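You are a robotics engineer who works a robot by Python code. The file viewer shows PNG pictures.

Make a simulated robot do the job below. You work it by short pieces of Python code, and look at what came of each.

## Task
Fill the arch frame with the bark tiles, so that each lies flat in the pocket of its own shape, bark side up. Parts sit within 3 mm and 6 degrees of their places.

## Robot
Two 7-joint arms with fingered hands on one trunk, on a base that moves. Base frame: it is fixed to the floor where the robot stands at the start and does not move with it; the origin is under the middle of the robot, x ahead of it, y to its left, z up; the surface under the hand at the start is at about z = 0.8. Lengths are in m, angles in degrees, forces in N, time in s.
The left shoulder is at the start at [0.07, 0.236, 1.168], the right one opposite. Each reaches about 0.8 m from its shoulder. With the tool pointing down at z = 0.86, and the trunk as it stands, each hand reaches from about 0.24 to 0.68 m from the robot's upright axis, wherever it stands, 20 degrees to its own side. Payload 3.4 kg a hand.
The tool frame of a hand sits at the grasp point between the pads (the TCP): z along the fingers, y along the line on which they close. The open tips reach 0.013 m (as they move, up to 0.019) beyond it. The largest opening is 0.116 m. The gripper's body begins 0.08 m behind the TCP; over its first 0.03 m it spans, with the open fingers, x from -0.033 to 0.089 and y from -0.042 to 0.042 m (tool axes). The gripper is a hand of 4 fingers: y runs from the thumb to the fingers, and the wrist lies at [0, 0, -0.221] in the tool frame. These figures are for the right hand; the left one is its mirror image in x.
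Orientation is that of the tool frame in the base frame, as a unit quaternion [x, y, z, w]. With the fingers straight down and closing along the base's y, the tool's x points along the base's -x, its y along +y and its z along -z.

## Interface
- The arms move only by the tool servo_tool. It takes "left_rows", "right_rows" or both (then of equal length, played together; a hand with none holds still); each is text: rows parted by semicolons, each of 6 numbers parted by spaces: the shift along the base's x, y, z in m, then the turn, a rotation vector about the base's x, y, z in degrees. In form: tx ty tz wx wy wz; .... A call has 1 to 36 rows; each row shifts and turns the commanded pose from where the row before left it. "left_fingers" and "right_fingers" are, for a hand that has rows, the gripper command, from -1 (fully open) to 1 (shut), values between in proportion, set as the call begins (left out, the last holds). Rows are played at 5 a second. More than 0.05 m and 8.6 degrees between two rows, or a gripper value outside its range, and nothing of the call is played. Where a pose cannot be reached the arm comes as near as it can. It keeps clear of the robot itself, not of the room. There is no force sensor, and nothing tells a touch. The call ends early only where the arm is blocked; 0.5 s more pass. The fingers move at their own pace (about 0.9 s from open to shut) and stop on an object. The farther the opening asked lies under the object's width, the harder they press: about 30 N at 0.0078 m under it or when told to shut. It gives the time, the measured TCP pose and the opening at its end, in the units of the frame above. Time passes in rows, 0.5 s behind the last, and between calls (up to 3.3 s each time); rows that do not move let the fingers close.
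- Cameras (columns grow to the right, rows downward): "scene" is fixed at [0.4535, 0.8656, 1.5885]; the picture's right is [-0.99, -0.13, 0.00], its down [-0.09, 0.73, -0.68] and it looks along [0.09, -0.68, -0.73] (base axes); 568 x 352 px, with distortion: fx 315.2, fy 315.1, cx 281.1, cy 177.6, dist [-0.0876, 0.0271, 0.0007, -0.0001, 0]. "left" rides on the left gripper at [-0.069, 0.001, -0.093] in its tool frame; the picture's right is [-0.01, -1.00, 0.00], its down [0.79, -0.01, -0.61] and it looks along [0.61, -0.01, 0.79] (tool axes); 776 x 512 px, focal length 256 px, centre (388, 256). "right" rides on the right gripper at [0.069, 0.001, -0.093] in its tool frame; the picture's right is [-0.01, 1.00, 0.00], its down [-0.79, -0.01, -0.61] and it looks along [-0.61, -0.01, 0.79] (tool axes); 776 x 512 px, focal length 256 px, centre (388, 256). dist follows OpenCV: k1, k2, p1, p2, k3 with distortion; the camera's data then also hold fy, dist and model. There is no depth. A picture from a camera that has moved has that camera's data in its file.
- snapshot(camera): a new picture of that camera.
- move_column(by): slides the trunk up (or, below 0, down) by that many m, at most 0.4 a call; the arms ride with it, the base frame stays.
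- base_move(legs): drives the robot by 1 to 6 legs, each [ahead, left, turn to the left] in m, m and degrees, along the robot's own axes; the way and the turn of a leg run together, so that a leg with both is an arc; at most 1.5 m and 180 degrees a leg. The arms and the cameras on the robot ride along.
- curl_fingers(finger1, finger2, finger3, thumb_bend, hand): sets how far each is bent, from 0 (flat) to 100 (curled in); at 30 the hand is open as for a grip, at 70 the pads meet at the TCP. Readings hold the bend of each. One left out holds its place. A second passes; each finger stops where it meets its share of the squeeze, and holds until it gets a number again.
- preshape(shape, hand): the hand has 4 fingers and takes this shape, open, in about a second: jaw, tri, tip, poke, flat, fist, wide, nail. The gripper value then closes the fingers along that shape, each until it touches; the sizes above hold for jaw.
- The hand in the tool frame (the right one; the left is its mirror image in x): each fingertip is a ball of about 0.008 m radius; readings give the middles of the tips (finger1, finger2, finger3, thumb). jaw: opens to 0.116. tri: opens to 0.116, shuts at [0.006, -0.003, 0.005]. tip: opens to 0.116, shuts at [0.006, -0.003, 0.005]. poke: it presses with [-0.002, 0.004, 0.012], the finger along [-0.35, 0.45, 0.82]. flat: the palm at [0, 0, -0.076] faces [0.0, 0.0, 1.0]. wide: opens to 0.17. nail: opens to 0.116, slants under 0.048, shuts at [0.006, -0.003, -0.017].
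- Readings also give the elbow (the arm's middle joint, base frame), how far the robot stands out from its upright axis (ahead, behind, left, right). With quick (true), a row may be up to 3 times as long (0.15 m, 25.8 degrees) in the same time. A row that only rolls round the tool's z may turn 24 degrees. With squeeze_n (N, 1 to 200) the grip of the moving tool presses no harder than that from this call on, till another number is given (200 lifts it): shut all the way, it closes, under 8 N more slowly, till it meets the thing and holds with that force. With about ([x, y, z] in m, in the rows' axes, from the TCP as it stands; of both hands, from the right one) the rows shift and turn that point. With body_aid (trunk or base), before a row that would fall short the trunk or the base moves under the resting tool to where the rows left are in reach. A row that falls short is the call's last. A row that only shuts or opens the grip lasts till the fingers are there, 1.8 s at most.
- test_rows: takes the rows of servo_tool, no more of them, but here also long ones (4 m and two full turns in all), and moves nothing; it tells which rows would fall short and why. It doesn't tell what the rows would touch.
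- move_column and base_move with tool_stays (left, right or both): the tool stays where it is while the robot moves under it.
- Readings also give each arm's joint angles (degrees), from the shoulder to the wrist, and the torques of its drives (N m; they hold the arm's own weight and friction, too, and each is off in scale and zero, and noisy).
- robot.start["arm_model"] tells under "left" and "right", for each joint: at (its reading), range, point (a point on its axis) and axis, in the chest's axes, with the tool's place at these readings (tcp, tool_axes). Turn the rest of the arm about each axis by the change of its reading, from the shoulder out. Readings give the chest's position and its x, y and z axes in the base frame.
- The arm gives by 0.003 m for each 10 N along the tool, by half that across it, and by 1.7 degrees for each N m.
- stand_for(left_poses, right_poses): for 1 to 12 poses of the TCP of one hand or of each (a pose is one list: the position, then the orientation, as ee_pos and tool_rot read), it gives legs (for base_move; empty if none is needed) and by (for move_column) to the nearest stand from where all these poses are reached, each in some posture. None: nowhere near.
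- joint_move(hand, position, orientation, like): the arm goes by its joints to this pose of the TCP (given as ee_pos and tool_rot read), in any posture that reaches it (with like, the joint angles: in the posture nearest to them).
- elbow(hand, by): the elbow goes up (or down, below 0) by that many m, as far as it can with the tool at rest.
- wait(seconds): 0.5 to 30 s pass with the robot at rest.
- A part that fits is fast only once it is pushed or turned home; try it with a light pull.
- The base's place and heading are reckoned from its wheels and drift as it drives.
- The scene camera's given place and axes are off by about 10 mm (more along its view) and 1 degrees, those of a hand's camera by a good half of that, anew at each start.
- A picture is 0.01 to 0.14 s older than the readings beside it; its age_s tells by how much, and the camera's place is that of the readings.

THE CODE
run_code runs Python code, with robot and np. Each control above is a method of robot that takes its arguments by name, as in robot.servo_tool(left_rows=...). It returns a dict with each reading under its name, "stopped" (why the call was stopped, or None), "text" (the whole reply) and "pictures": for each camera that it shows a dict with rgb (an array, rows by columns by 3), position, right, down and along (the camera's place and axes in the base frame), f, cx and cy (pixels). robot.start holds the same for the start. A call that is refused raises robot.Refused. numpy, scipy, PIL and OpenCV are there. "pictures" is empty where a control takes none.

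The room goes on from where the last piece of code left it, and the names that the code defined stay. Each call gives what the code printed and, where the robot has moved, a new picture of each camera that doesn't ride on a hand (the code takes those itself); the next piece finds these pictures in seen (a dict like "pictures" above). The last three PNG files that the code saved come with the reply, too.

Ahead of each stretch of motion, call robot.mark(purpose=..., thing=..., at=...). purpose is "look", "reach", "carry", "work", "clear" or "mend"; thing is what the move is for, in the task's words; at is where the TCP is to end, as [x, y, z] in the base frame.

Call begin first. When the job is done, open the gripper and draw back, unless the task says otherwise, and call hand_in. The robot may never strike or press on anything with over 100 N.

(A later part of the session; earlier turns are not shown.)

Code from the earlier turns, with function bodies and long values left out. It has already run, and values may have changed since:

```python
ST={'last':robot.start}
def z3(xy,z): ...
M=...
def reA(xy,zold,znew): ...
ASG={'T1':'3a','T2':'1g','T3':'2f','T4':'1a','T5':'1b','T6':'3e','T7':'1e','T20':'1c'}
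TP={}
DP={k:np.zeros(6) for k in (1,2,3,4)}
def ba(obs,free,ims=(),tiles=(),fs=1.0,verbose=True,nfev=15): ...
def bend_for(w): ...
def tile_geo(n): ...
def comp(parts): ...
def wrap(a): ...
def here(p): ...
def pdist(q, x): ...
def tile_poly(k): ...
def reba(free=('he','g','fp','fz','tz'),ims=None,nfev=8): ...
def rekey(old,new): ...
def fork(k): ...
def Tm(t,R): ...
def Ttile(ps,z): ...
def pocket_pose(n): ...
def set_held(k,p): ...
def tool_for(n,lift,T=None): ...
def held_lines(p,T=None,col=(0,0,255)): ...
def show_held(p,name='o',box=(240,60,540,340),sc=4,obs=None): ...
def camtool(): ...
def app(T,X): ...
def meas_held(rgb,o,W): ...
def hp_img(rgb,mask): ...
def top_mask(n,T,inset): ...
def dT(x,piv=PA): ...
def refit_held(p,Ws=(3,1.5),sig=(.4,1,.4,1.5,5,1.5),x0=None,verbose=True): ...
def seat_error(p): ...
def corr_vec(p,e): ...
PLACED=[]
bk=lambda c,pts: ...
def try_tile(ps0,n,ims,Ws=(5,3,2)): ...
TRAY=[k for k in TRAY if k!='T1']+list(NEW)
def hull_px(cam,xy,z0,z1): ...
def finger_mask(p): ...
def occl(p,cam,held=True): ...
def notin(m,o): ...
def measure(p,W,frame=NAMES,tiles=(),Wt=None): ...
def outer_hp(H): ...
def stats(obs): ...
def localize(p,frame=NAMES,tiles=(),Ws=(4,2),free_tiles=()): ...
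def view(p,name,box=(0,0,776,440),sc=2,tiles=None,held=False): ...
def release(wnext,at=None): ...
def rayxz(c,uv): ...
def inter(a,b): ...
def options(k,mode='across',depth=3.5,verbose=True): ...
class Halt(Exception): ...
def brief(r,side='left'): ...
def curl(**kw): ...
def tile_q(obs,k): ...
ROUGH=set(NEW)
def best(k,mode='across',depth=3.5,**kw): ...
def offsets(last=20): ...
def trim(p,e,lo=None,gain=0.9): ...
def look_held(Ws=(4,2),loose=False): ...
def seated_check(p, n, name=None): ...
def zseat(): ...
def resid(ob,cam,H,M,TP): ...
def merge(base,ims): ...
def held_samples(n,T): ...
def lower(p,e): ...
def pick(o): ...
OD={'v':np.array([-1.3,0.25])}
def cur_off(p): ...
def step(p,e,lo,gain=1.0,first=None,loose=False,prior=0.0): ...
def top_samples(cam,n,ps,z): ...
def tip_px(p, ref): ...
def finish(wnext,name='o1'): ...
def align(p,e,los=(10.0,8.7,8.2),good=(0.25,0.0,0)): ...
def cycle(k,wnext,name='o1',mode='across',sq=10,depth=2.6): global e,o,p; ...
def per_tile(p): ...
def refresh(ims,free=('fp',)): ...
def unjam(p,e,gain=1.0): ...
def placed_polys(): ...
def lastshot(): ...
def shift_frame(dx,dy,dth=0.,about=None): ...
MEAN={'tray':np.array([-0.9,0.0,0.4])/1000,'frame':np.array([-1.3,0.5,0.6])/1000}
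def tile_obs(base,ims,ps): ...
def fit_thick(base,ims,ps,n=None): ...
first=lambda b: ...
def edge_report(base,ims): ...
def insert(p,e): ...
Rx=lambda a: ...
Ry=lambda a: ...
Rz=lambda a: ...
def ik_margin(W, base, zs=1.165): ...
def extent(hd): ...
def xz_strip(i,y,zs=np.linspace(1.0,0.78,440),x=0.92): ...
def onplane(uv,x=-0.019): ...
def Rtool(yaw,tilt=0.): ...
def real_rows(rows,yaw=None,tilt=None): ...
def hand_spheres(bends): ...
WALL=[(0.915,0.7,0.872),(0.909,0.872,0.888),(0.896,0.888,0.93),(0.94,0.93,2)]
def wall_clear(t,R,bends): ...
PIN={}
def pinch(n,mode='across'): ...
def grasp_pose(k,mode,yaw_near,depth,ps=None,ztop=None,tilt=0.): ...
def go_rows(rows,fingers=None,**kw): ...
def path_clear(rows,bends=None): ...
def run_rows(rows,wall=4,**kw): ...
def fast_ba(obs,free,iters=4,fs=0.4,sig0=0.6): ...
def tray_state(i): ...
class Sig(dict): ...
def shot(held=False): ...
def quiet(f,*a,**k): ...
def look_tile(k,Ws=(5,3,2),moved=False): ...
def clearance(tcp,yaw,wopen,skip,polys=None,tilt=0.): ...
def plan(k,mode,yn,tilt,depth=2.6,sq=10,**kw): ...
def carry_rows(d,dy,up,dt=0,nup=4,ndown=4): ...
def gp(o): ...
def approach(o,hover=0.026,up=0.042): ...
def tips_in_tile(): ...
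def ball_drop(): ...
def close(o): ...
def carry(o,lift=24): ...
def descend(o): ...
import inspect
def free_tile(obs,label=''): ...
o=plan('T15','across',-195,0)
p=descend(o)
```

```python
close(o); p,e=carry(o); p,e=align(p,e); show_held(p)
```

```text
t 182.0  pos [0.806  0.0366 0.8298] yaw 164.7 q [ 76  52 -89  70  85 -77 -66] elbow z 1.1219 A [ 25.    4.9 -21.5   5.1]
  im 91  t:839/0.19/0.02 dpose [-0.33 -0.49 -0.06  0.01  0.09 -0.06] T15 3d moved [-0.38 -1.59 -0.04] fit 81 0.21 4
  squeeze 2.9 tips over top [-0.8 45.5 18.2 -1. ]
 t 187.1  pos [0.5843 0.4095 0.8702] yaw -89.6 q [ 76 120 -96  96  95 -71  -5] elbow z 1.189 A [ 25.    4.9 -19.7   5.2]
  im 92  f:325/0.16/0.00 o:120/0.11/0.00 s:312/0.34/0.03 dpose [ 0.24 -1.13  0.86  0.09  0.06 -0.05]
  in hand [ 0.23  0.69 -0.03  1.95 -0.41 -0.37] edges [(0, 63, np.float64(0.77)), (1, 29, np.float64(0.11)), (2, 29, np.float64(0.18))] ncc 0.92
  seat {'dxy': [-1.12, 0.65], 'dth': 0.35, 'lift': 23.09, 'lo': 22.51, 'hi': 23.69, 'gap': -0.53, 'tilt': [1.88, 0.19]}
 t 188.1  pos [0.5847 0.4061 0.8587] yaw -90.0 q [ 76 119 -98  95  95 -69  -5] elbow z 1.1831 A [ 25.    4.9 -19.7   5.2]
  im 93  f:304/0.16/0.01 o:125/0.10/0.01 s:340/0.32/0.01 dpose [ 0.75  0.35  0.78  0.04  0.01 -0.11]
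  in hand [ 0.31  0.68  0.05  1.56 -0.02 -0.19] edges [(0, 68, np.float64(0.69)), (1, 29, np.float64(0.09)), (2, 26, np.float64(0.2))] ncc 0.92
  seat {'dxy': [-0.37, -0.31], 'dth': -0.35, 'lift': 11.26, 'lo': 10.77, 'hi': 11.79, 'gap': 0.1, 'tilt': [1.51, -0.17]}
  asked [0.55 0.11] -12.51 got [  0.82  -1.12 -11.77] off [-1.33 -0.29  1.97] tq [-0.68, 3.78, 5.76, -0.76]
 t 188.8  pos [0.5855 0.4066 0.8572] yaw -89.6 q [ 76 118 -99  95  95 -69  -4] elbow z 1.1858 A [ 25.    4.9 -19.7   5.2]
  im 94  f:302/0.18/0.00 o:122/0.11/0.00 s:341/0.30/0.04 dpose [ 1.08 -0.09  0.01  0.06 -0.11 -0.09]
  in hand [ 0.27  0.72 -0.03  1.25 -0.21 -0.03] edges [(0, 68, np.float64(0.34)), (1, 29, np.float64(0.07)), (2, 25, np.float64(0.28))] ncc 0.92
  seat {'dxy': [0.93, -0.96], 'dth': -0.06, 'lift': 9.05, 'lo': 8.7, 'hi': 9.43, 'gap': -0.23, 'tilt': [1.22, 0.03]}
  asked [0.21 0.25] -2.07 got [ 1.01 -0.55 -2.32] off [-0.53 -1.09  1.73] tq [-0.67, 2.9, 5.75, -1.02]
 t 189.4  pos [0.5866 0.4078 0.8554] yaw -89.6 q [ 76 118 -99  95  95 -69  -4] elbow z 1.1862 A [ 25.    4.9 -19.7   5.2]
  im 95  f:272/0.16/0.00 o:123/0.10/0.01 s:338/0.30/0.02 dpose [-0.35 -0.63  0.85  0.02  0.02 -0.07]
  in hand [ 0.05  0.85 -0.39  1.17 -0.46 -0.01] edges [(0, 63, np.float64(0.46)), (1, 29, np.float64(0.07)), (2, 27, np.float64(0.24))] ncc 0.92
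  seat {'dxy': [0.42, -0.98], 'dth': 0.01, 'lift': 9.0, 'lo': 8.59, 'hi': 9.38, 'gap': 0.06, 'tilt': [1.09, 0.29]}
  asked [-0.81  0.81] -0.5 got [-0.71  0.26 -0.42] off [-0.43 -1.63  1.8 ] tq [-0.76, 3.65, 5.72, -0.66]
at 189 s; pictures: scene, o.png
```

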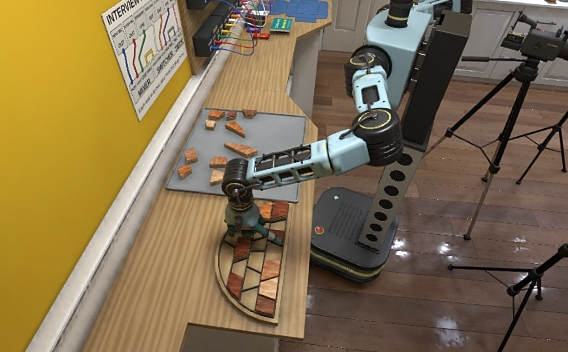

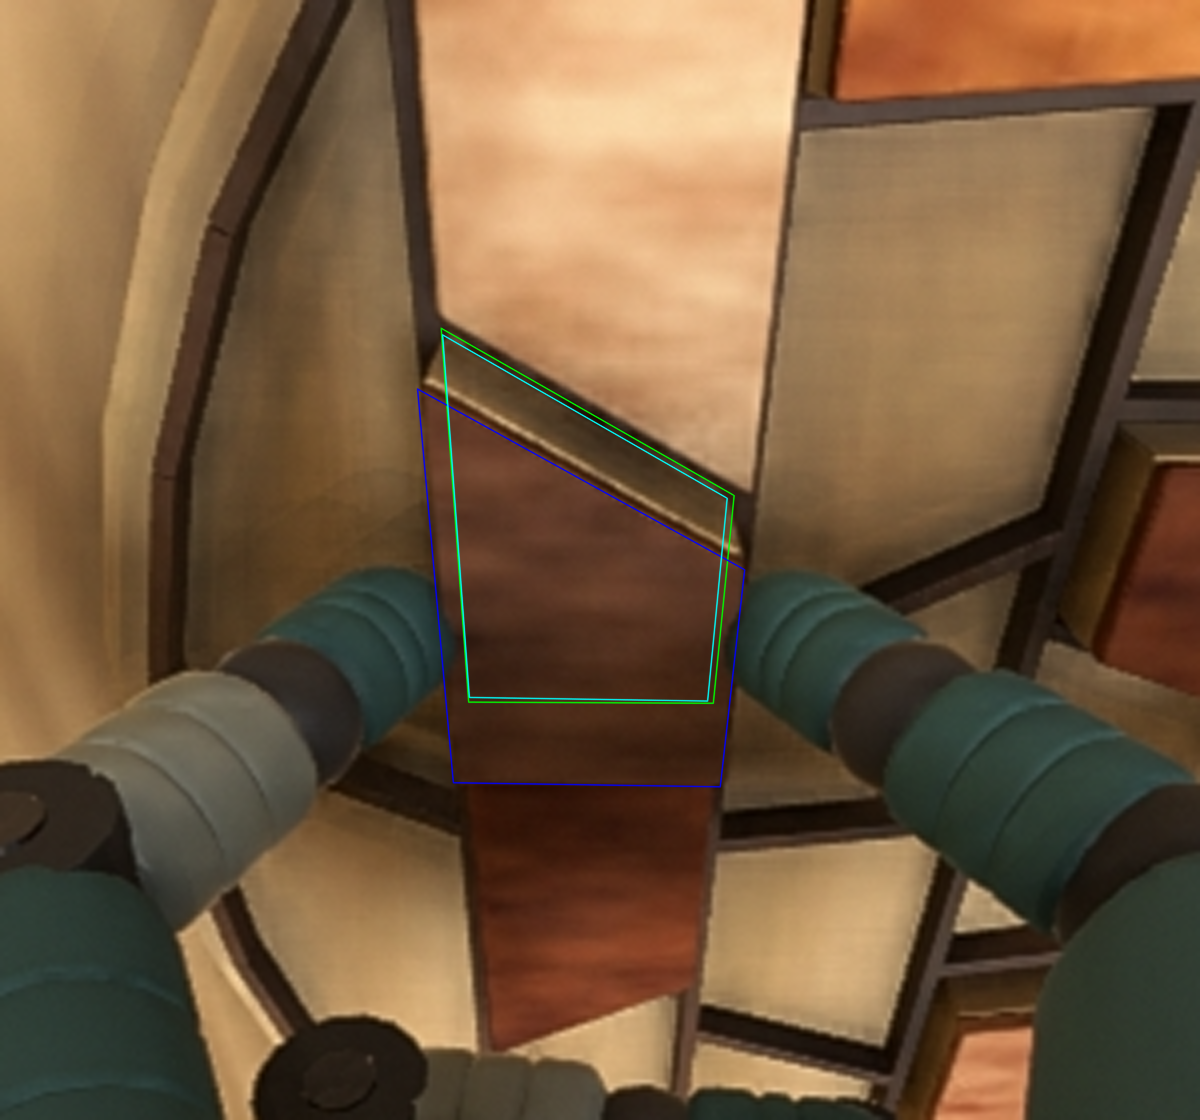

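```python
e['dxy']=np.array([0.2,-0.55]); p,e=insert(p,e); finish(53,'o1')
```

```text
t 190.6  pos [0.5854 0.4082 0.8488] yaw -89.6 q [  76  118 -100   94   95  -67   -5] elbow z 1.1836 A [ 25.    4.9 -21.6   6. ]
  im 96  f:259/0.19/0.00 o:127/0.11/0.01 s:350/0.33/0.02 dpose [ 0.17 -0.29  0.35  0.02 -0.02 -0.04]
  in hand [ 0.17  0.68 -0.23  0.87  0.22 -0.11] edges [(0, 74, np.float64(0.62)), (1, 29, np.float64(0.11))] ncc 0.92
  seat {'dxy': [-0.02, 0.66], 'dth': 0.12, 'lift': 0.98, 'lo': 0.59, 'hi': 1.37, 'gap': 0.02, 'tilt': [0.8, -0.37]}
  asked [-0.14  0.39] -7.59 got [-0.37  1.31 -7.87] off [-0.66 -0.71  1.52] tq [-0.71, 3.8, 5.49, -0.79]
 t 191.5  pos [0.5853 0.4082 0.849 ] yaw -89.6 q [  76  118 -100   94   95  -67   -5] elbow z 1.1836 A [ 35.1   4.9 -35.2   4. ]
  im 97  f:300/0.18/0.00 o:123/0.10/0.01 s:450/0.33/0.04 dpose [ 0.11 -0.36  0.3   0.04 -0.01 -0.06]
  seated 3d off [-0.45  0.27 -0.21] n 79 mad 0.18 out 0.16
  free fit 3d dz 0.27 tilt [ 3.1 -1.3] mad 0.19
Traceback (most recent call last):
  File "code92", line 1, in <module>
    e['dxy']=np.array([0.2,-0.55]); p,e=insert(p,e); finish(53,'o1')
                                                     ~~~~~~^^^^^^^^^
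  File "code51", line 14, in finish
    if x is None or abs(x[3])>1.6 or np.abs(x[4:]).max()>2.5: raise Halt('not flat')
                                                              ^^^^^^^^^^^^^^^^^^^^^^
Halt: not flat
at 192 s; pictures: scene, o1.png
```

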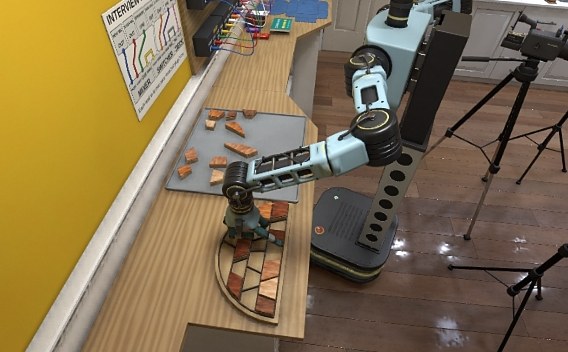

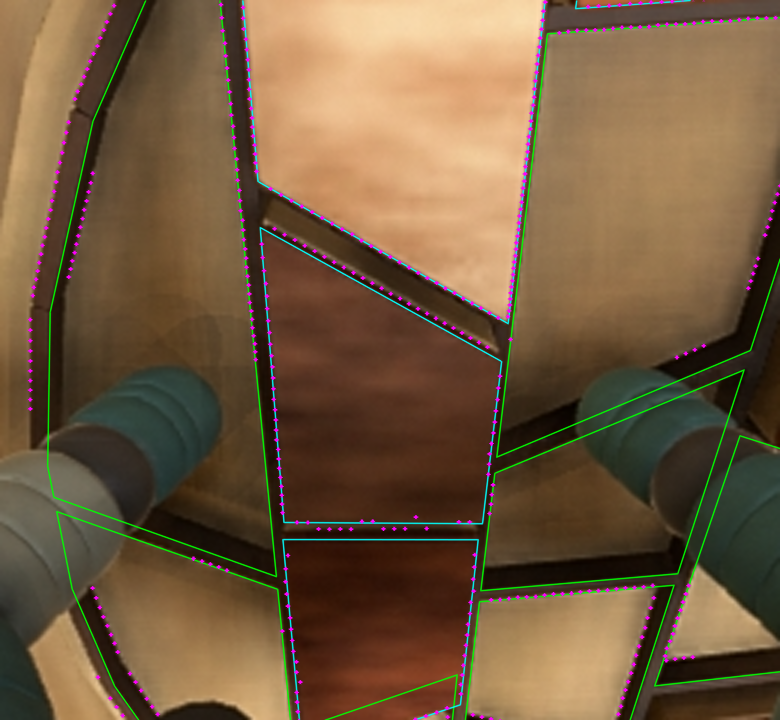

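```python
o=plan('T10','across',-188,15)
print(ST['last']['left_bend'],ST['last']['left_fingertips'])
print(ROUGH)
def tray_map(name='o',grasps=(),extra=()):
    import PIL.Image, PIL.ImageDraw as D
    sc=3; im=PIL.Image.new('RGB',(int(460*sc),int(300*sc)),'white'); d=D.Draw(im)
    P=lambda x,y:((220-y)*sc,(930-x)*sc)
    for k in TRAY:
        q=tile_poly(k); d.polygon([P(*v[:2]) for v in q],outline='black',fill=(230,180,140)); c=q.mean(0); d.text(P(*c[:2]),k+' '+ASG[k],fill='black')
    for x,_,_ in WALL: d.line([P(x*1000,220),P(x*1000,-240)],fill='gray')
    for (tg,yg,tilt,bends) in grasps:
        S_=hand_spheres(bends); X=(tg+Rtool(yg,tilt).apply(S_[:,:3]))*1000
        for x,r in zip(X,S_[:,3]*1000):
            if x[2]-r<M['tz'][0]+3:
                u,v=P(x[0],x[1]); d.ellipse([u-r*sc,v-r*sc,u+r*sc,v+r*sc],outline='red')
    im.save(name+'.png')
tg,yg,w=gp(o); tray_map('o',[(tg,yg,15,ST['last']['left_bend'])]); print(wall_clear(tg,Rtool(yg,15),ST['last']['left_bend']))
```

```text
plan T10 1d across pick [ 0.844 -0.169  0.832] -188 place [0.504 0.45  0.85 ] -90 w 41.4 open 55.3 tray clear (2.2, 'T11') frame clear (17.7, '1e') every row is in reach
[51.0, 100.0, 0.0, 51.0] [[-0.0193, 0.0351, 0.0049], [0.0187, -0.0217, -0.0414], [0.0192, -0.0949, -0.014], [-0.0189, -0.0352, 0.004]]
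{'T16', 'T9', 'T13', 'T14', 'T10', 'T8', 'T19', 'T11', 'T18', 'T17'}
26.58398484548775
at 192 s; pictures: scene, o.png
```

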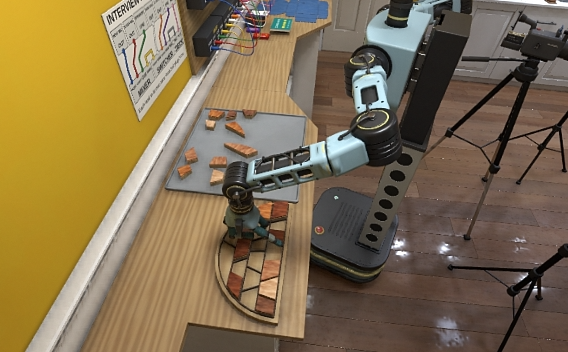

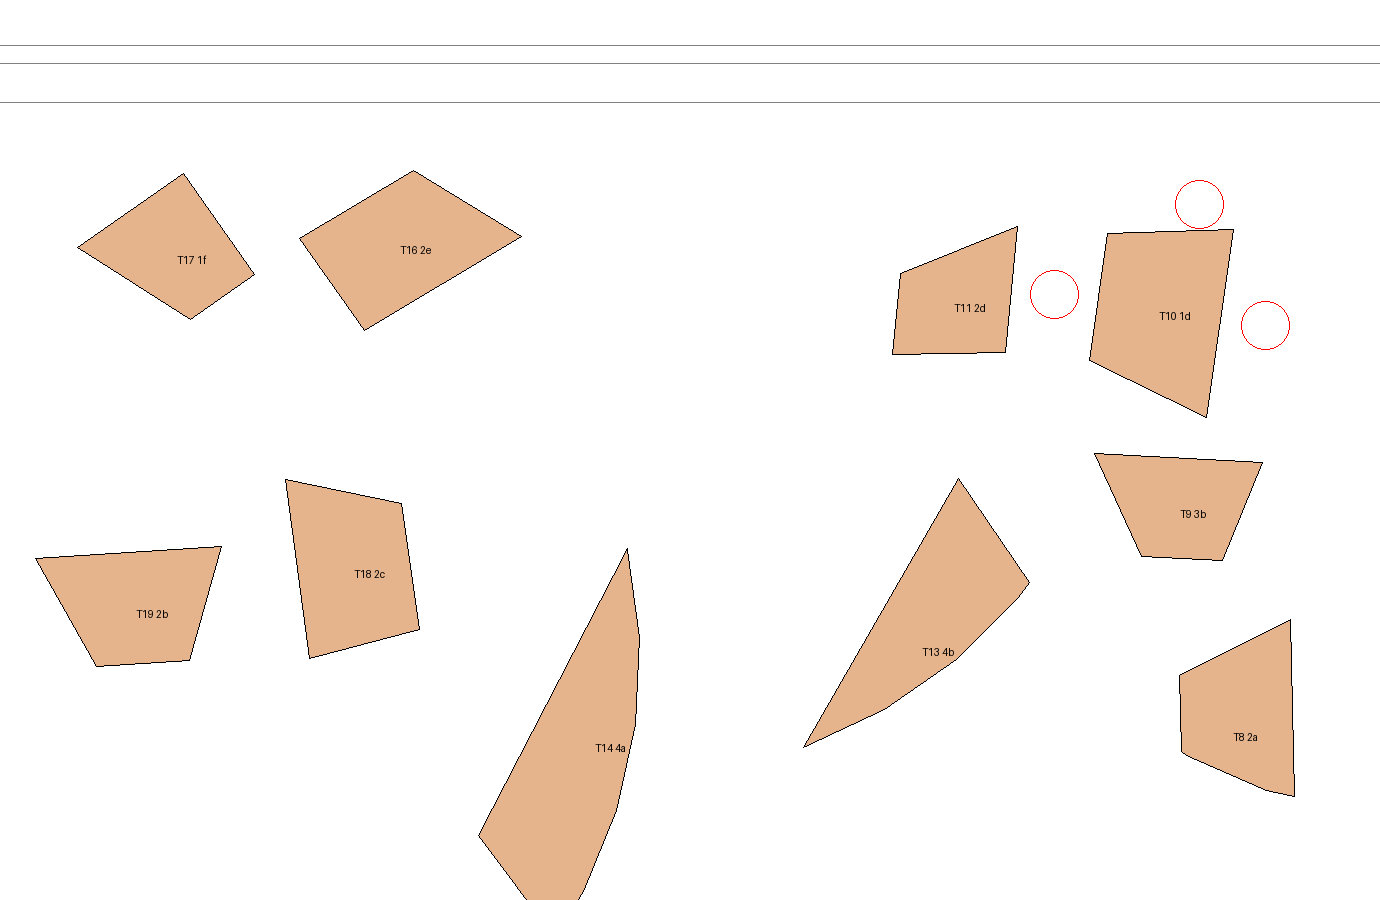

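```python
MEAN['tray']=np.array([-0.0009,0.0005,0.0014])
p=approach(o); view(p,'o',box=(150,20,630,400),sc=2.5)
tg,yg,w=gp(o); print(clearance(tg,yg,55.3,'T10',None,15), {k:TP[k].round(1) for k in TRAY})
```

```text
t 197.2  pos [ 0.8441 -0.1659  0.8578] yaw 172.0 q [ 79  23 -88  56  72 -72 -42] elbow z 1.119 A [ 35.1   4.9 -35.4   4.8]
  im 98  t:339/0.33/0.05 dpose [-0.72 -0.21  0.72  0.02 -0.05 -0.01] T10 1d moved [ 0.19  0.14 -0.09] fit 125 0.31 4
(2.2, 'T11') {'T8': array([ 693.7, -194.5,   91.5]), 'T9': array([ 762.6, -170.8,  177. ]), 'T10': array([ 824.6, -167.1,  261.7]), 'T11': array([831.6, -99.7,  84.4]), 'T13': array([724. , -89.2, 240.1]), 'T14': array([674. ,  29.4, 242.6]), 'T16': array([847.6,  87.5, 210.8]), 'T17': array([845.7, 163.2, 215. ]), 'T18': array([738.3, 103. , 277.9]), 'T19': array([728.8, 172.3,   3.7])}
at 197 s; pictures: scene, o.png
```

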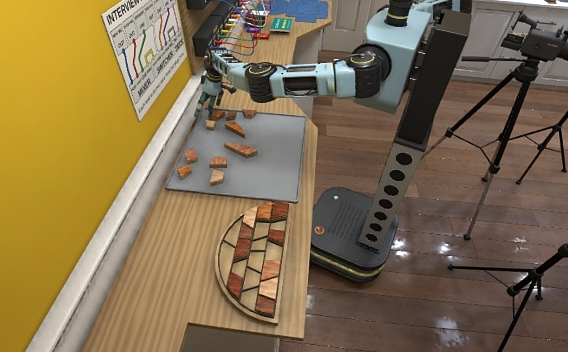

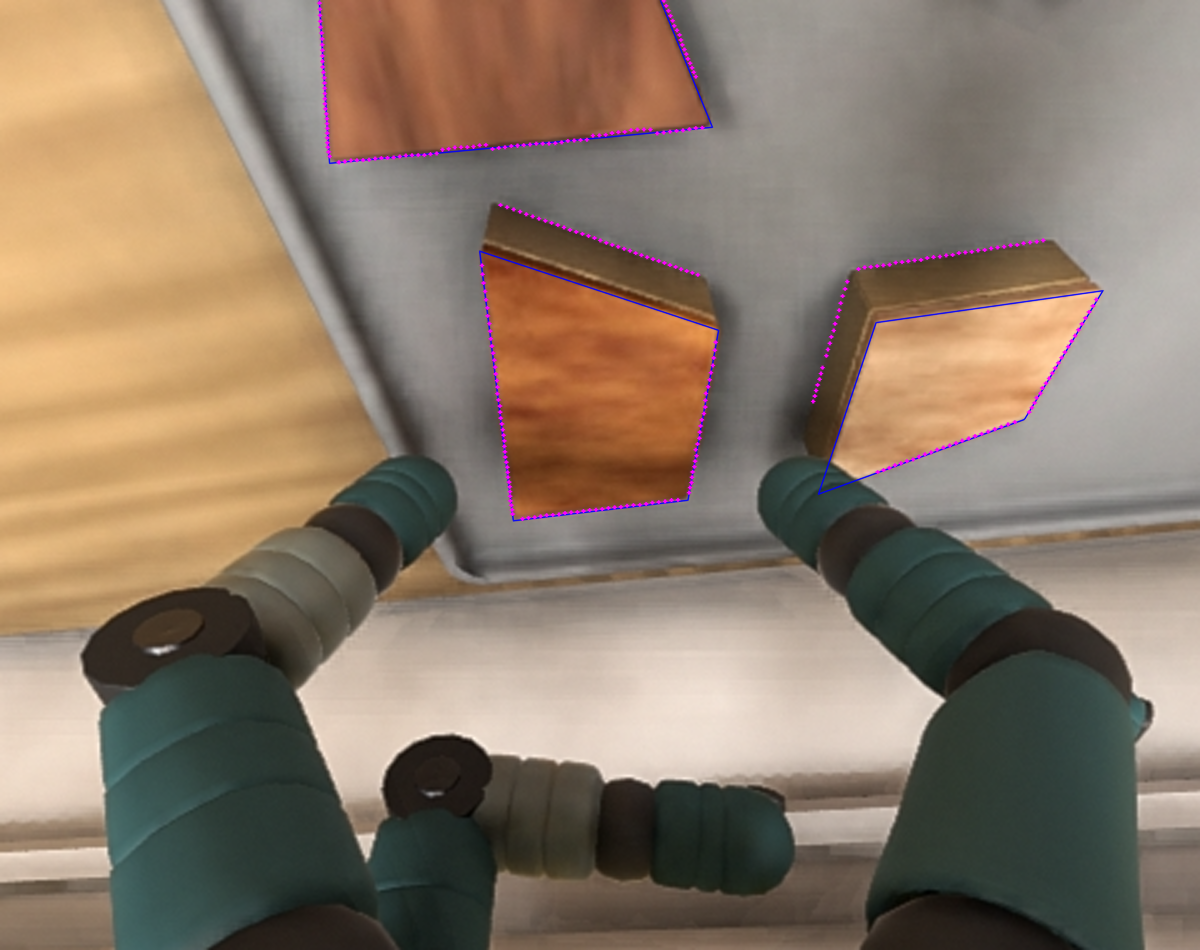

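```python
p=descend(o); view(p,'o',box=(150,20,630,400),sc=2.5)
```

```text
t 198.7  pos [ 0.8445 -0.1679  0.8325] yaw 171.6 q [ 76  21 -88  52  71 -69 -44] elbow z 1.1018 A [ 35.1   4.9 -35.4   4.8]
  im 99  t:365/0.21/0.00 dpose [-0.05  0.1  -0.01 -0.05 -0.03 -0.05] T10 1d moved [ 0.11 -0.07  0.03] fit 124 0.26 4
  grasp error (tool axes) [-0.63  0.45 -0.42] 0.21 off [-0.33  1.29  1.  ]
at 199 s; pictures: scene, o.png
```

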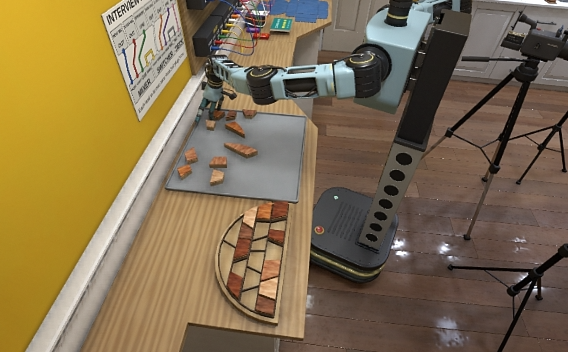

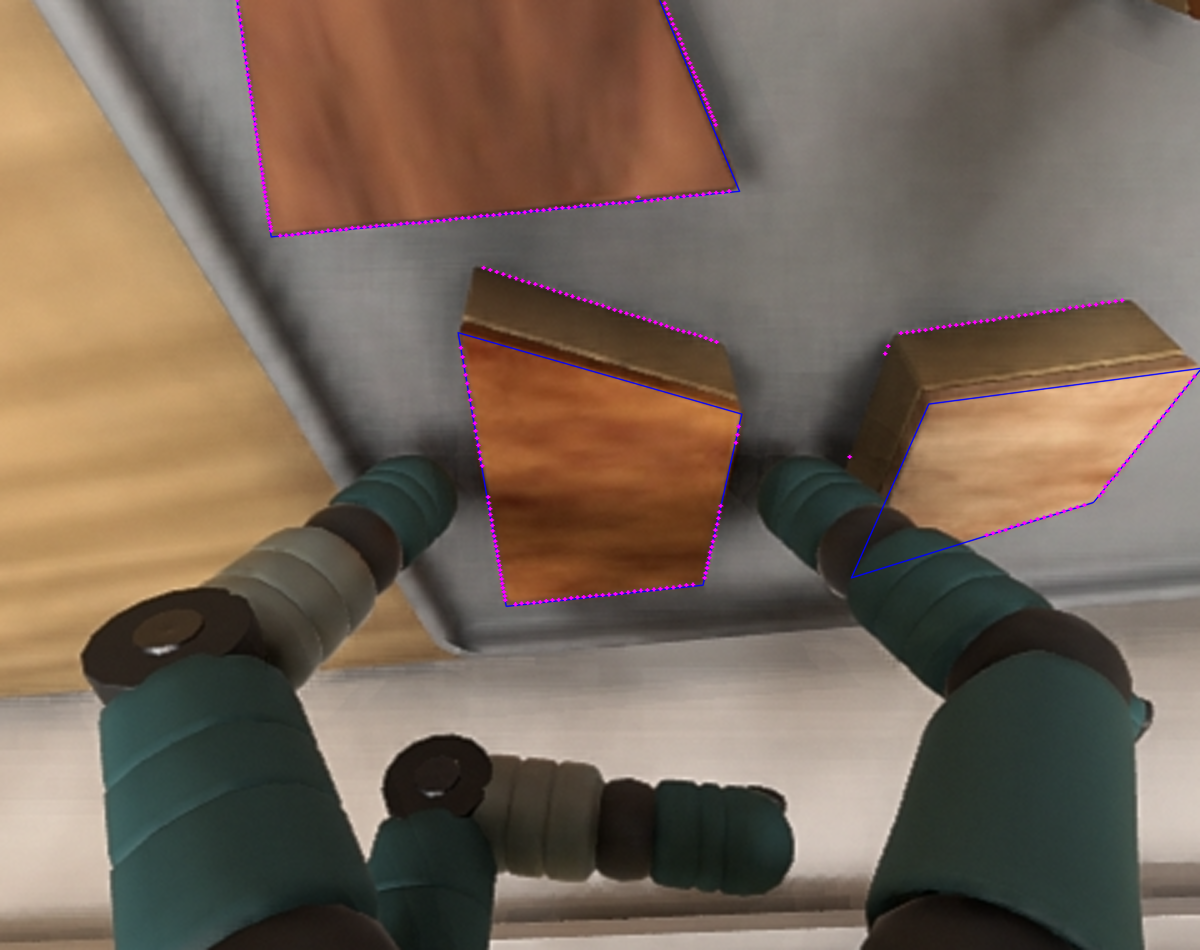

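```python
close(o); p,e=carry(o); p,e=align(p,e,los=(9.2,8.2,7.9)); show_held(p)
```

```text
t 199.9  pos [ 0.8444 -0.1679  0.8326] yaw 171.6 q [ 76  21 -88  52  71 -69 -44] elbow z 1.1018 A [ 28.1   4.8 -26.4   5.4]
  im 100  t:355/0.18/0.01 dpose [-0.08 -0.05  0.01 -0.06 -0.08 -0.05] T10 1d moved [-0.04 -1.06 -0.16] fit 106 0.23 4
  squeeze 2.95 tips over top [-2.6 51.7 25.3 -3.3]
 t 206.1  pos [0.5011 0.4512 0.8723] yaw -90.2 q [  79  136 -102  111   74  -68    1] elbow z 1.2013 A [ 29.7   4.4 -23.4   4.2]
  im 101  f:241/0.11/0.00 o:92/0.15/0.00 s:390/0.36/0.08 dpose [ 0.93 -0.39  1.21 -0.03  0.01 -0.01]
  in hand [-0.03  1.08 -0.23  1.41 -0.06  0.04] edges [(0, 109, np.float64(0.21)), (1, 33, np.float64(0.28)), (2, 33, np.float64(0.42))] ncc 0.92
  seat {'dxy': [0.48, -0.12], 'dth': 0.19, 'lift': 23.34, 'lo': 22.87, 'hi': 23.85, 'gap': 0.14, 'tilt': [1.25, -0.07]}
 t 207.1  pos [0.5014 0.4514 0.8606] yaw -90.2 q [  79  135 -105  110   73  -65    1] elbow z 1.2007 A [ 29.7   4.4 -23.4   4.2]
  im 102  f:237/0.18/0.00 o:82/0.32/0.01 s:455/0.45/0.10 dpose [ 0.48 -0.12  0.73 -0.02 -0.06 -0.04]
  in hand [ 0.05  1.06 -0.13  1.41  0.02  0.05] edges [(0, 110, np.float64(0.22)), (1, 33, np.float64(0.23)), (2, 29, np.float64(1.45))] ncc 0.91
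  seat {'dxy': [-0.5, 0.38], 'dth': 0.1, 'lift': 10.07, 'lo': 9.58, 'hi': 10.6, 'gap': 0.17, 'tilt': [1.27, -0.1]}
  asked [-0.52  0.56] -13.67 got [ -0.93   0.4  -13.2 ] off [-1.04  0.26  1.7 ] tq [-2.95, 2.05, 5.56, -0.82]
 t 207.8  pos [0.5017 0.4496 0.86  ] yaw -90.2 q [  79  135 -105  111   73  -65    2] elbow z 1.2007 A [ 29.7   4.4 -23.4   4.2]
  im 103  f:288/0.22/0.01 o:82/0.28/0.04 s:459/0.40/0.11 dpose [ 0.18 -0.33  0.28 -0.03 -0.04 -0.08]
  in hand [-0.01  1.07 -0.21  1.45 -0.05  0.06] edges [(0, 110, np.float64(0.19)), (1, 33, np.float64(0.28)), (2, 5, np.float64(1.72))] ncc 0.91
  seat {'dxy': [-0.53, -1.56], 'dth': 0.11, 'lift': 9.8, 'lo': 9.33, 'hi': 10.32, 'gap': -0.97, 'tilt': [1.32, -0.03]}
  asked [ 0.45 -0.32] -1.38 got [-0.01 -1.85 -0.34] off [-1.51 -1.27  2.73] tq [-3.69, 2.78, 5.75, -0.31]
 t 208.7  pos [0.5008 0.4514 0.8577] yaw -90.2 q [  79  134 -105  110   73  -65    2] elbow z 1.1959 A [ 29.7   4.4 -23.4   4.2]
  im 104  f:241/0.19/0.01 o:78/0.40/0.00 s:338/0.29/0.01 dpose [ 0.79  0.22 -0.49  0.04 -0.1   0.06]
  in hand [ 0.03  1.07 -0.16  1.45 -0.22  0.08] edges [(0, 110, np.float64(0.24)), (1, 32, np.float64(0.29)), (2, 2, np.float64(1.86))] ncc 0.91
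  seat {'dxy': [0.57, 0.87], 'dth': 0.2, 'lift': 6.46, 'lo': 6.01, 'hi': 6.94, 'gap': -0.13, 'tilt': [1.25, 0.04]}
  asked [0.48 1.33] -1.43 got [ 1.03  2.38 -3.28] off [-0.96 -0.22  0.88] tq [-3.69, 2.66, 5.54, -0.45]
at 209 s; pictures: scene, o.png
```

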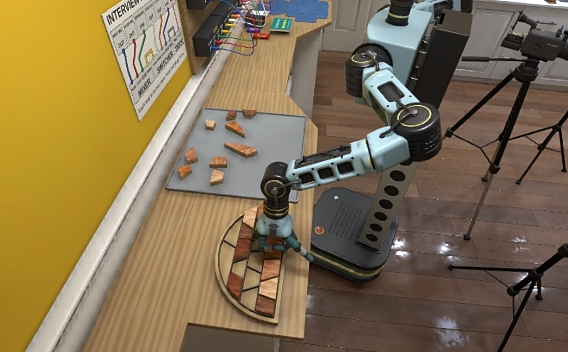

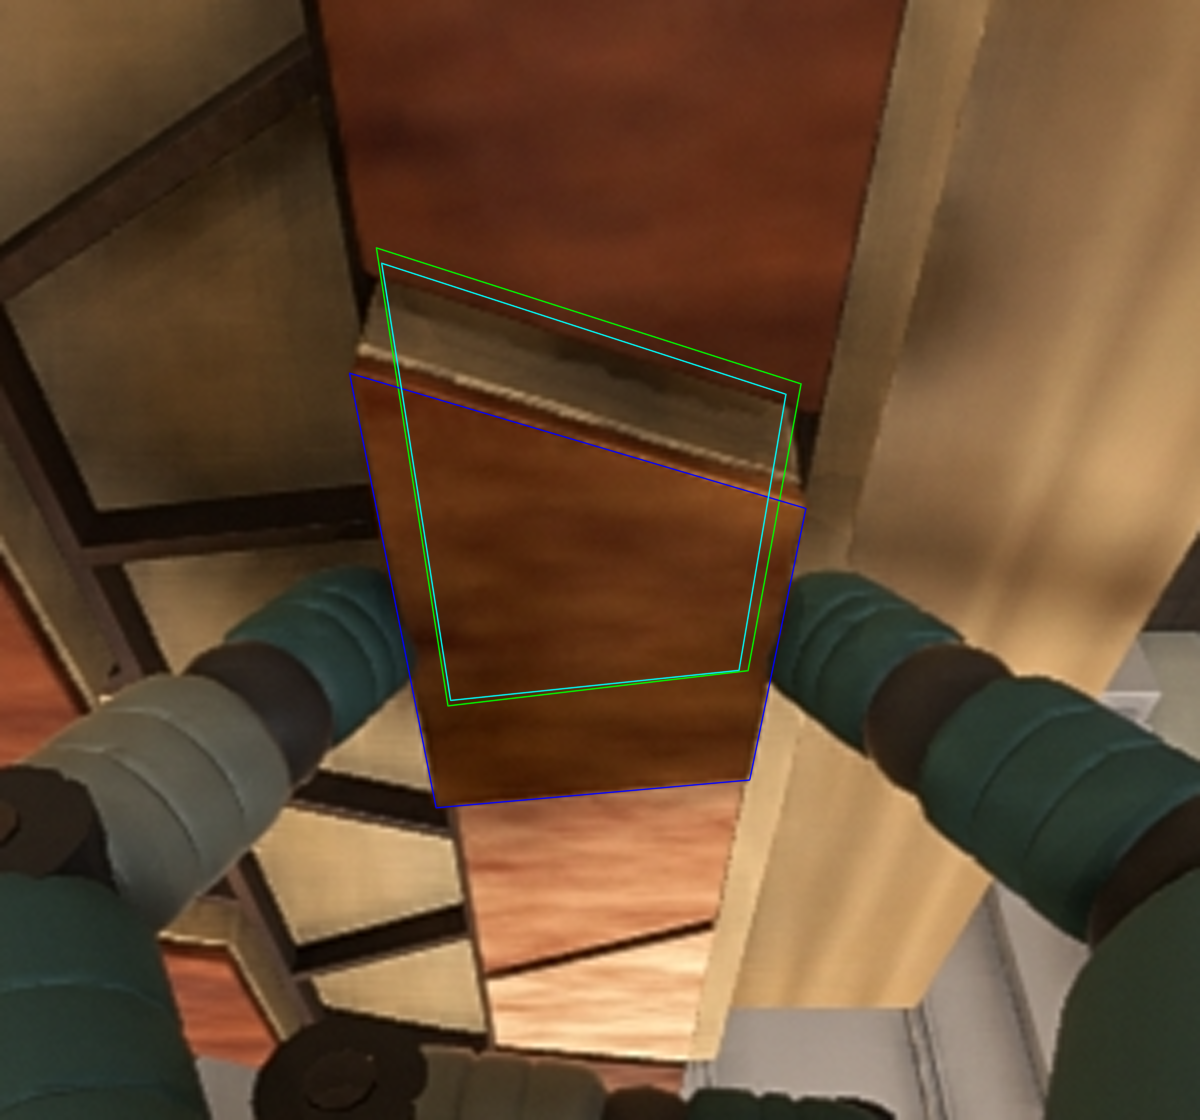

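```python
e['dth']=0.1; p,e=insert(p,e); finish(47,'o1')
```

```text
t 209.8  pos [0.5026 0.452  0.8521] yaw -90.5 q [  79  134 -106  110   73  -64    2] elbow z 1.1962 A [ 29.7   4.4 -25.1   3.8]
  im 105  f:285/0.23/0.01 o:72/0.46/0.00 s:392/0.42/0.01 dpose [ 0.4  -1.03  0.14  0.04 -0.07 -0.13]
  in hand [ 0.16  1.08  0.09  1.48  1.65 -0.01] edges [(0, 105, np.float64(0.26)), (1, 33, np.float64(0.08))] ncc 0.92
  seat {'dxy': [0.63, 0.71], 'dth': -0.32, 'lift': 1.12, 'lo': -0.28, 'hi': 2.37, 'gap': -0.11, 'tilt': [1.22, -1.8]}
  asked [-0.38 -0.6 ] -5.01 got [ 0.24 -0.85 -5.07] off [-0.34 -0.47  0.81] tq [-2.89, 1.85, 5.79, -0.67]
 t 210.7  pos [0.5028 0.452  0.852 ] yaw -90.5 q [  79  134 -106  110   73  -64    2] elbow z 1.1984 A [ 33.    4.4 -33.3   4.3]
  im 106  f:270/0.21/0.00 o:71/0.46/0.00 s:519/0.37/0.04 dpose [ 0.37 -1.08  0.17  0.02 -0.07 -0.13]
  seated 1d off [-0.24  0.14 -0.3 ] n 92 mad 0.32 out 0.09
  free fit 1d dz 0.75 tilt [-0.8 -0.2] mad 0.21
at 211 s; pictures: scene, o1.png
```

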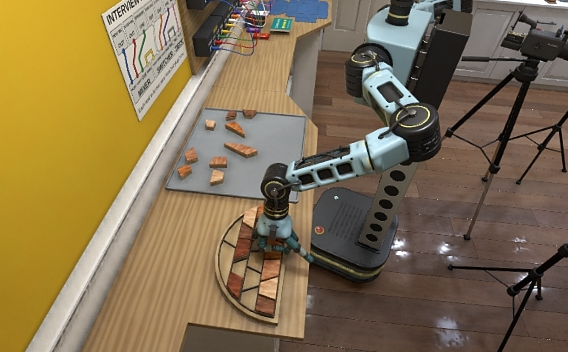

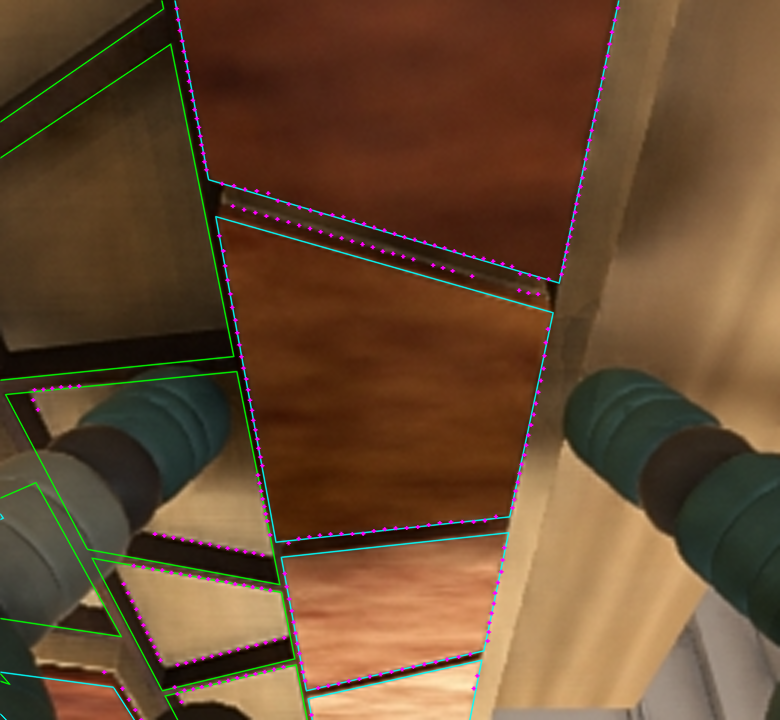

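```python
import time; t0=time.time()
print(M['fp'],{n:(TP['S'+n]-pocket_pose(n)).round(2).tolist() for n in PLACED})
ims=[88,97,106]+[82,83,92,93,101,102,104]
refresh(ims); print(time.time()-t0)
for i in ims: print(i,DP[i].round(2))
for yn,yp in ((-93,90),(-93,-270),(-273,-90)):
    try: o_=plan('T9','across',yn,0,yp=yp)
    except Exception as ex: print(ex)
```

```text
[480.62971859 434.25364736   0.09642539] {'3a': [-0.44, -0.63, 0.0], '1a': [-0.5, 0.38, -0.04], '1b': [-0.54, -0.3, 0.21], '1c': [-0.49, 0.21, -0.06], '3e': [-0.73, -0.23, 0.07], '1e': [-0.42, 0.47, -0.21], '1g': [-0.3, -0.97, 0.01], '2f': [0.3, 0.45, 0.03], '3c': [-0.0, -0.7, 0.15], '3d': [-0.45, 0.27, -0.21], '1d': [-0.24, 0.14, -0.3]}
 f:3275/0.18/0.01 o:943/0.16/0.00 s:3288/0.23/0.04 fp [480.03 434.63   0.13] {'3a': [-0.3, -0.7, -0.26], '1a': [-0.42, 0.0, -1.13], '1b': [-0.28, 0.2, 0.23], '1c': [-0.51, 0.29, 0.16], '3e': [-0.7, 0.04, 0.09], '1e': [-0.22, 0.36, -0.21], '1g': [0.24, -0.62, -0.02], '2f': [0.32, 0.57, -0.18], '3c': [-0.06, -0.67, 0.49], '3d': [-0.49, 0.53, -0.09], '1d': [-0.21, 0.1, -0.2]}
12.143731594085693
88 [ 0.51 -0.19  0.07  0.04 -0.11 -0.05]
97 [-0.48  0.18  0.33  0.01 -0.03  0.02]
106 [-0.23 -0.64  0.02  0.05 -0.1   0.01]
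82 [ 0.35 -0.19  0.21  0.07 -0.01 -0.03]
83 [-0.12 -0.43 -0.03  0.07 -0.06 -0.1 ]
92 [-0.34 -0.6   0.87  0.06  0.05  0.02]
93 [ 0.18  0.85  0.78  0.01  0.01 -0.06]
101 [ 0.38  0.13  0.97 -0.02 -0.04  0.07]
102 [-0.13  0.22  0.55  0.03 -0.11  0.1 ]
104 [ 0.32  0.95 -0.71  0.02 -0.13  0.05]
plan T9 3b across pick [ 0.762 -0.154  0.827] -93 place [0.587 0.472 0.846] 90 w 33.4 open 51.2 tray clear (9.0, 'T8') frame clear (12.1, '3c') every row is in reach
plan T9 3b across pick [ 0.762 -0.154  0.827] -93 place [0.587 0.472 0.846] -270 w 33.4 open 51.2 tray clear (9.0, 'T8') frame clear (12.1, '3c') left hand would fall short: row 9, 10 (row 9: joint 7 at its end (1 is at the shoulder); short by 0.055 m and 14.0 degrees; another posture of the arm reaches the last pose; with body_aid the robot lo
plan T9 3b across pick [ 0.759 -0.192  0.827] -273 place [0.587 0.51  0.846] -90 w 33.4 open 51.2 tray clear (8.8, 'T8') frame clear (12.2, '3c') every row is in reach
at 211 s; pictures: scene
```

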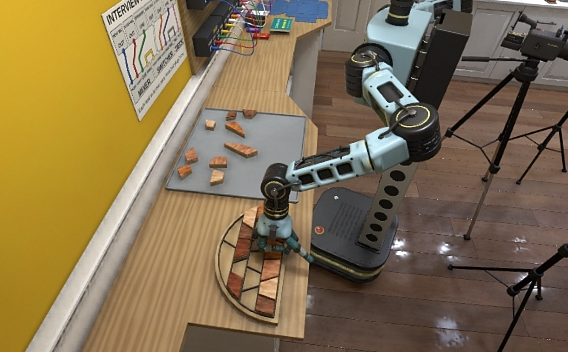

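```python
MEAN['frame']=np.array([-0.0012,0.0009,0.0018]); OD['v']=np.array([-1.2,-0.1])
o=plan('T9','across',-273,0,yp=-90)
approach(o); p=descend(o); view(p,'o',box=(150,20,630,400),sc=2.5)
```

```text
plan T9 3b across pick [ 0.759 -0.192  0.827] -273 place [0.587 0.51  0.846] -90 w 33.4 open 51.2 tray clear (8.8, 'T8') frame clear (12.2, '3c') every row is in reach
 t 218.5  pos [ 0.7589 -0.1916  0.8543] yaw 86.9 q [  80   21  -90   60   84  -82 -123] elbow z 1.1254 A [ 33.    4.4 -33.3   4.3]
  im 107  t:256/0.26/0.04 dpose [ 0.26 -0.46 -0.29 -0.04 -0.04  0.03] T9 3b moved [-0.34  0.4  -0.01] fit 79 0.46 4
Traceback (most recent call last):
  File "code99", line 3, in <module>
    approach(o); p=descend(o); view(p,'o',box=(150,20,630,400),sc=2.5)
    ~~~~~~~~^^^
  File "code74", line 59, in approach
    return look_tile(o['k'])
  File "code74", line 27, in look_tile
    if q[1]>0.45: view(p,'o'); raise Halt('tile fits badly')
                               ^^^^^^^^^^^^^^^^^^^^^^^^^^^^^
Halt: tile fits badly
at 219 s; pictures: scene, o.png
```

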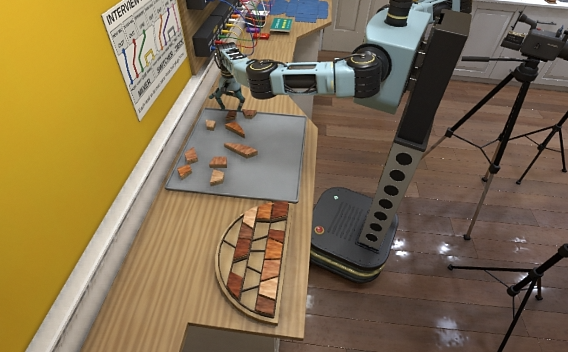

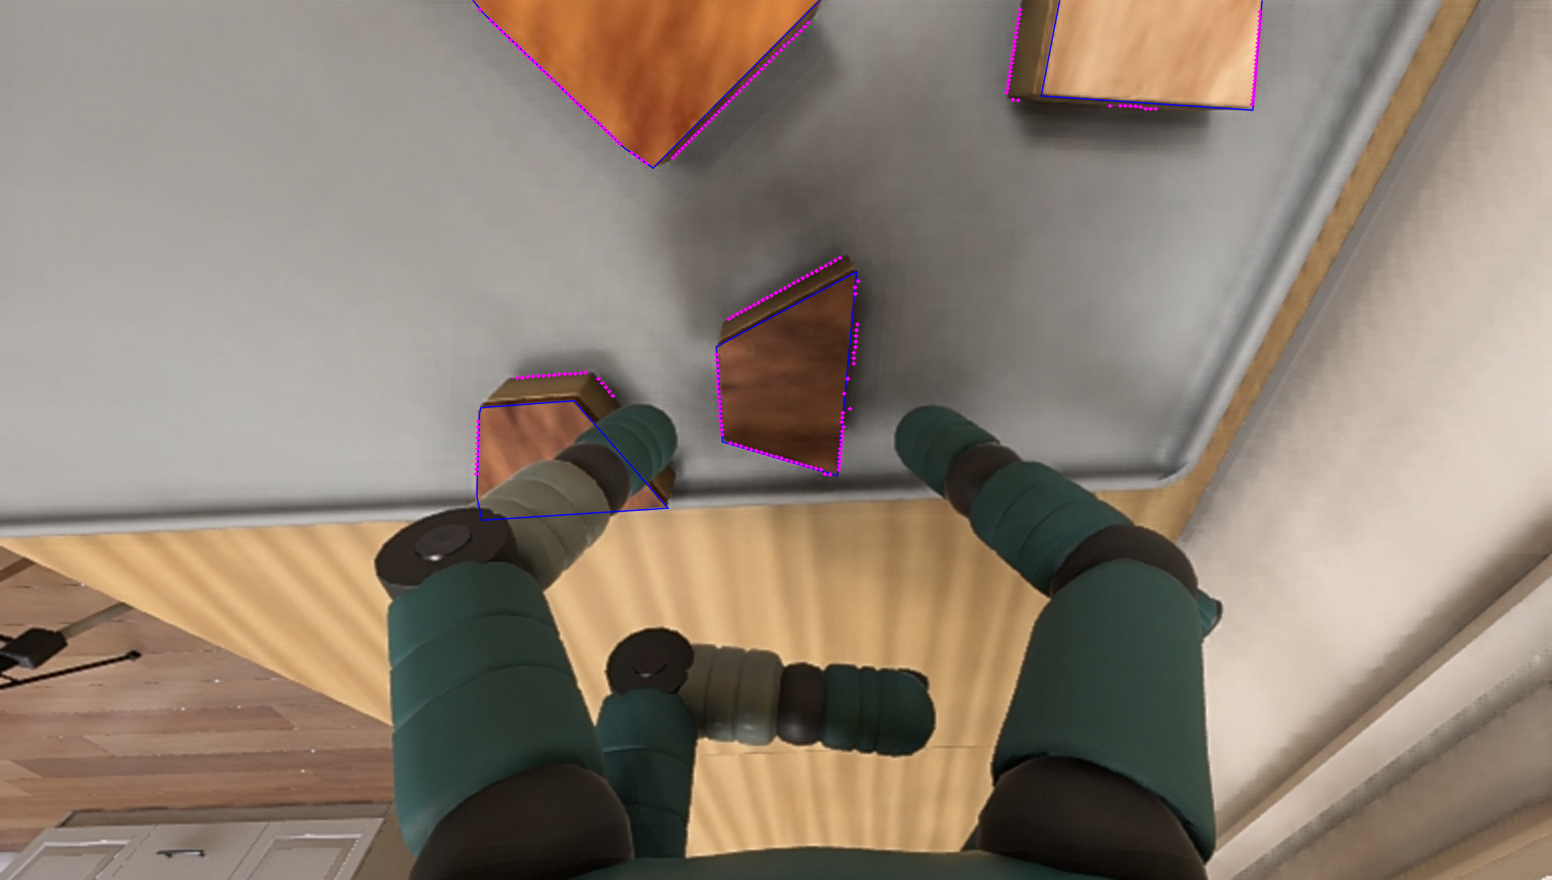

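```python
p=lastshot(); view(p,'o',box=(340,115,450,250),sc=8)
import PIL.Image
PIL.Image.fromarray(p['rgb'][115:250,340:450]).resize((880,1080),PIL.Image.BICUBIC).save('o2.png')
```

```text
at 219 s; pictures: o.png, o2.png
```

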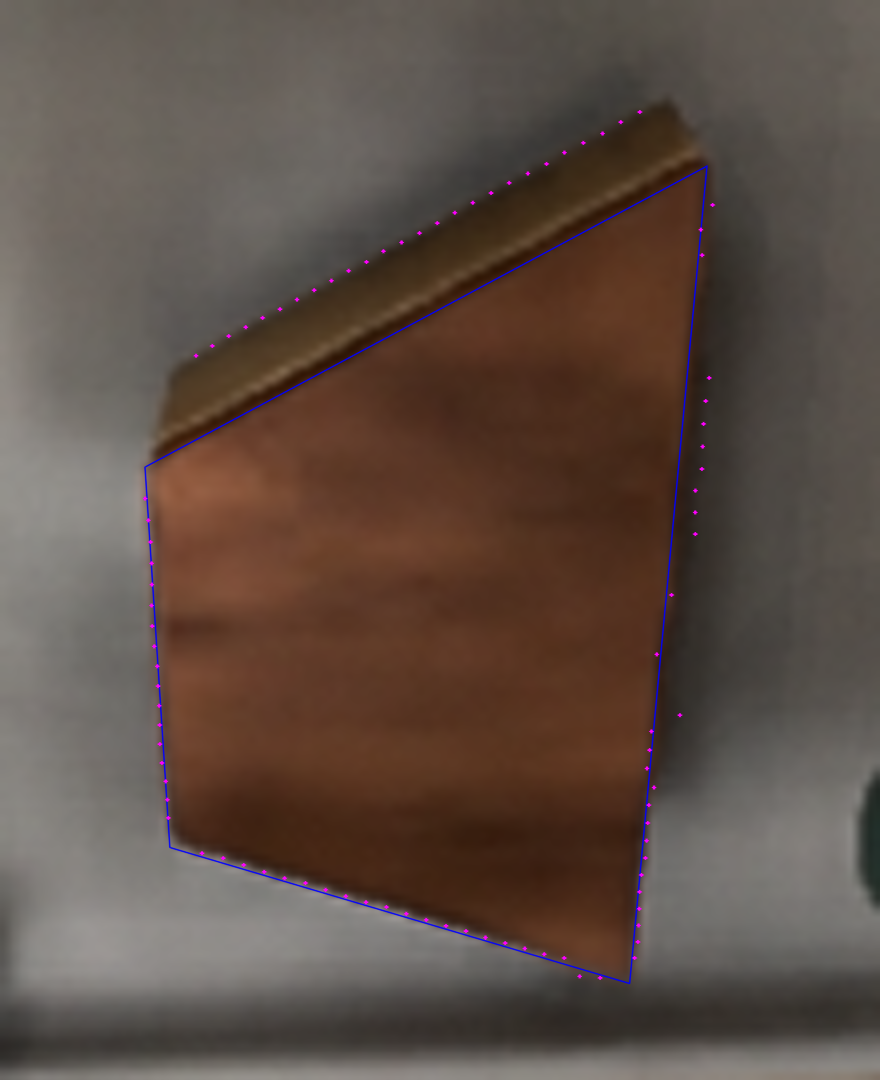

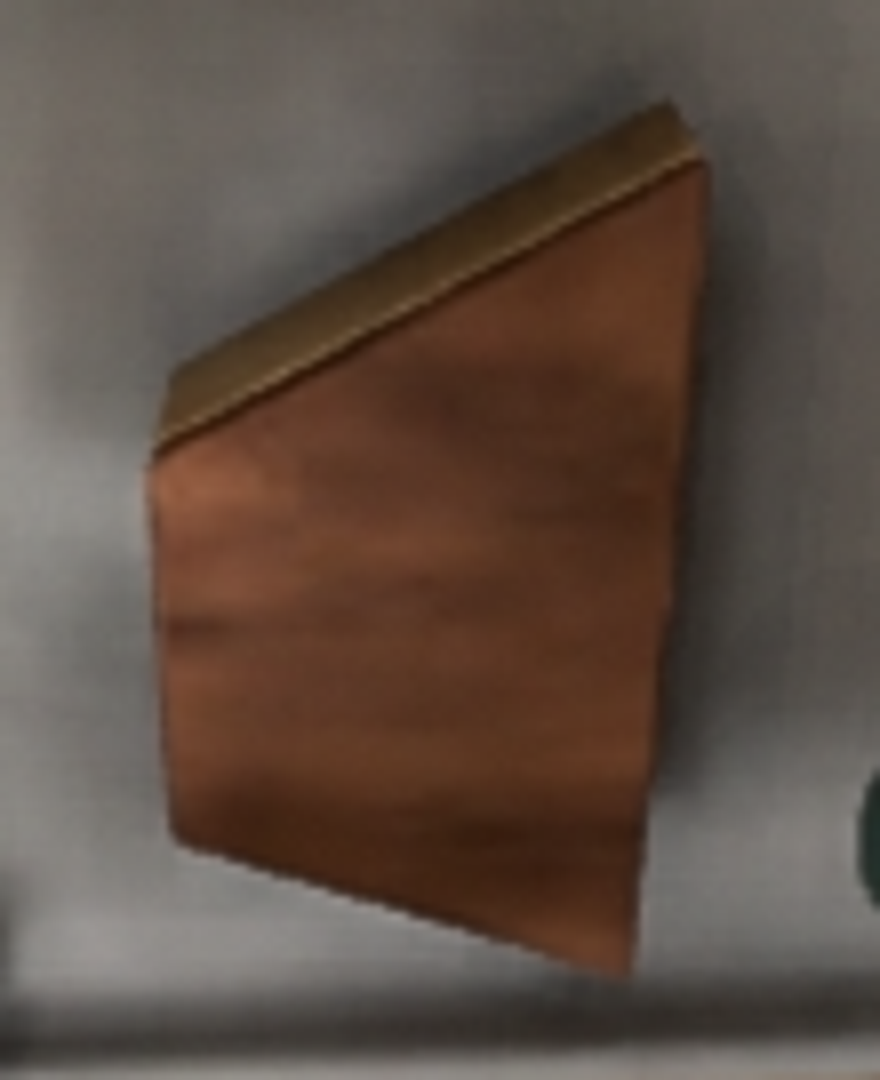

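```python
exec(inspect.getsource(look_tile).replace('q[1]>0.45','q[1]>0.6'))
p=descend(o); view(p,'o',box=(250,100,520,330),sc=4)
```

```text
t 219.8  pos [ 0.7575 -0.1917  0.8275] yaw 86.9 q [  77   20  -90   58   82  -80 -124] elbow z 1.1068 A [ 33.    4.4 -33.3   4.3]
  im 108  t:281/0.22/0.03 dpose [ 0.21  0.3   0.16 -0.07 -0.07 -0.01] T9 3b moved [ 0.04 -0.05 -0.02] fit 99 0.4 4
  grasp error (tool axes) [ 0.04 -1.64 -1.04] 0.03 off [-2.48  0.61  0.73]
at 220 s; pictures: scene, o.png
```

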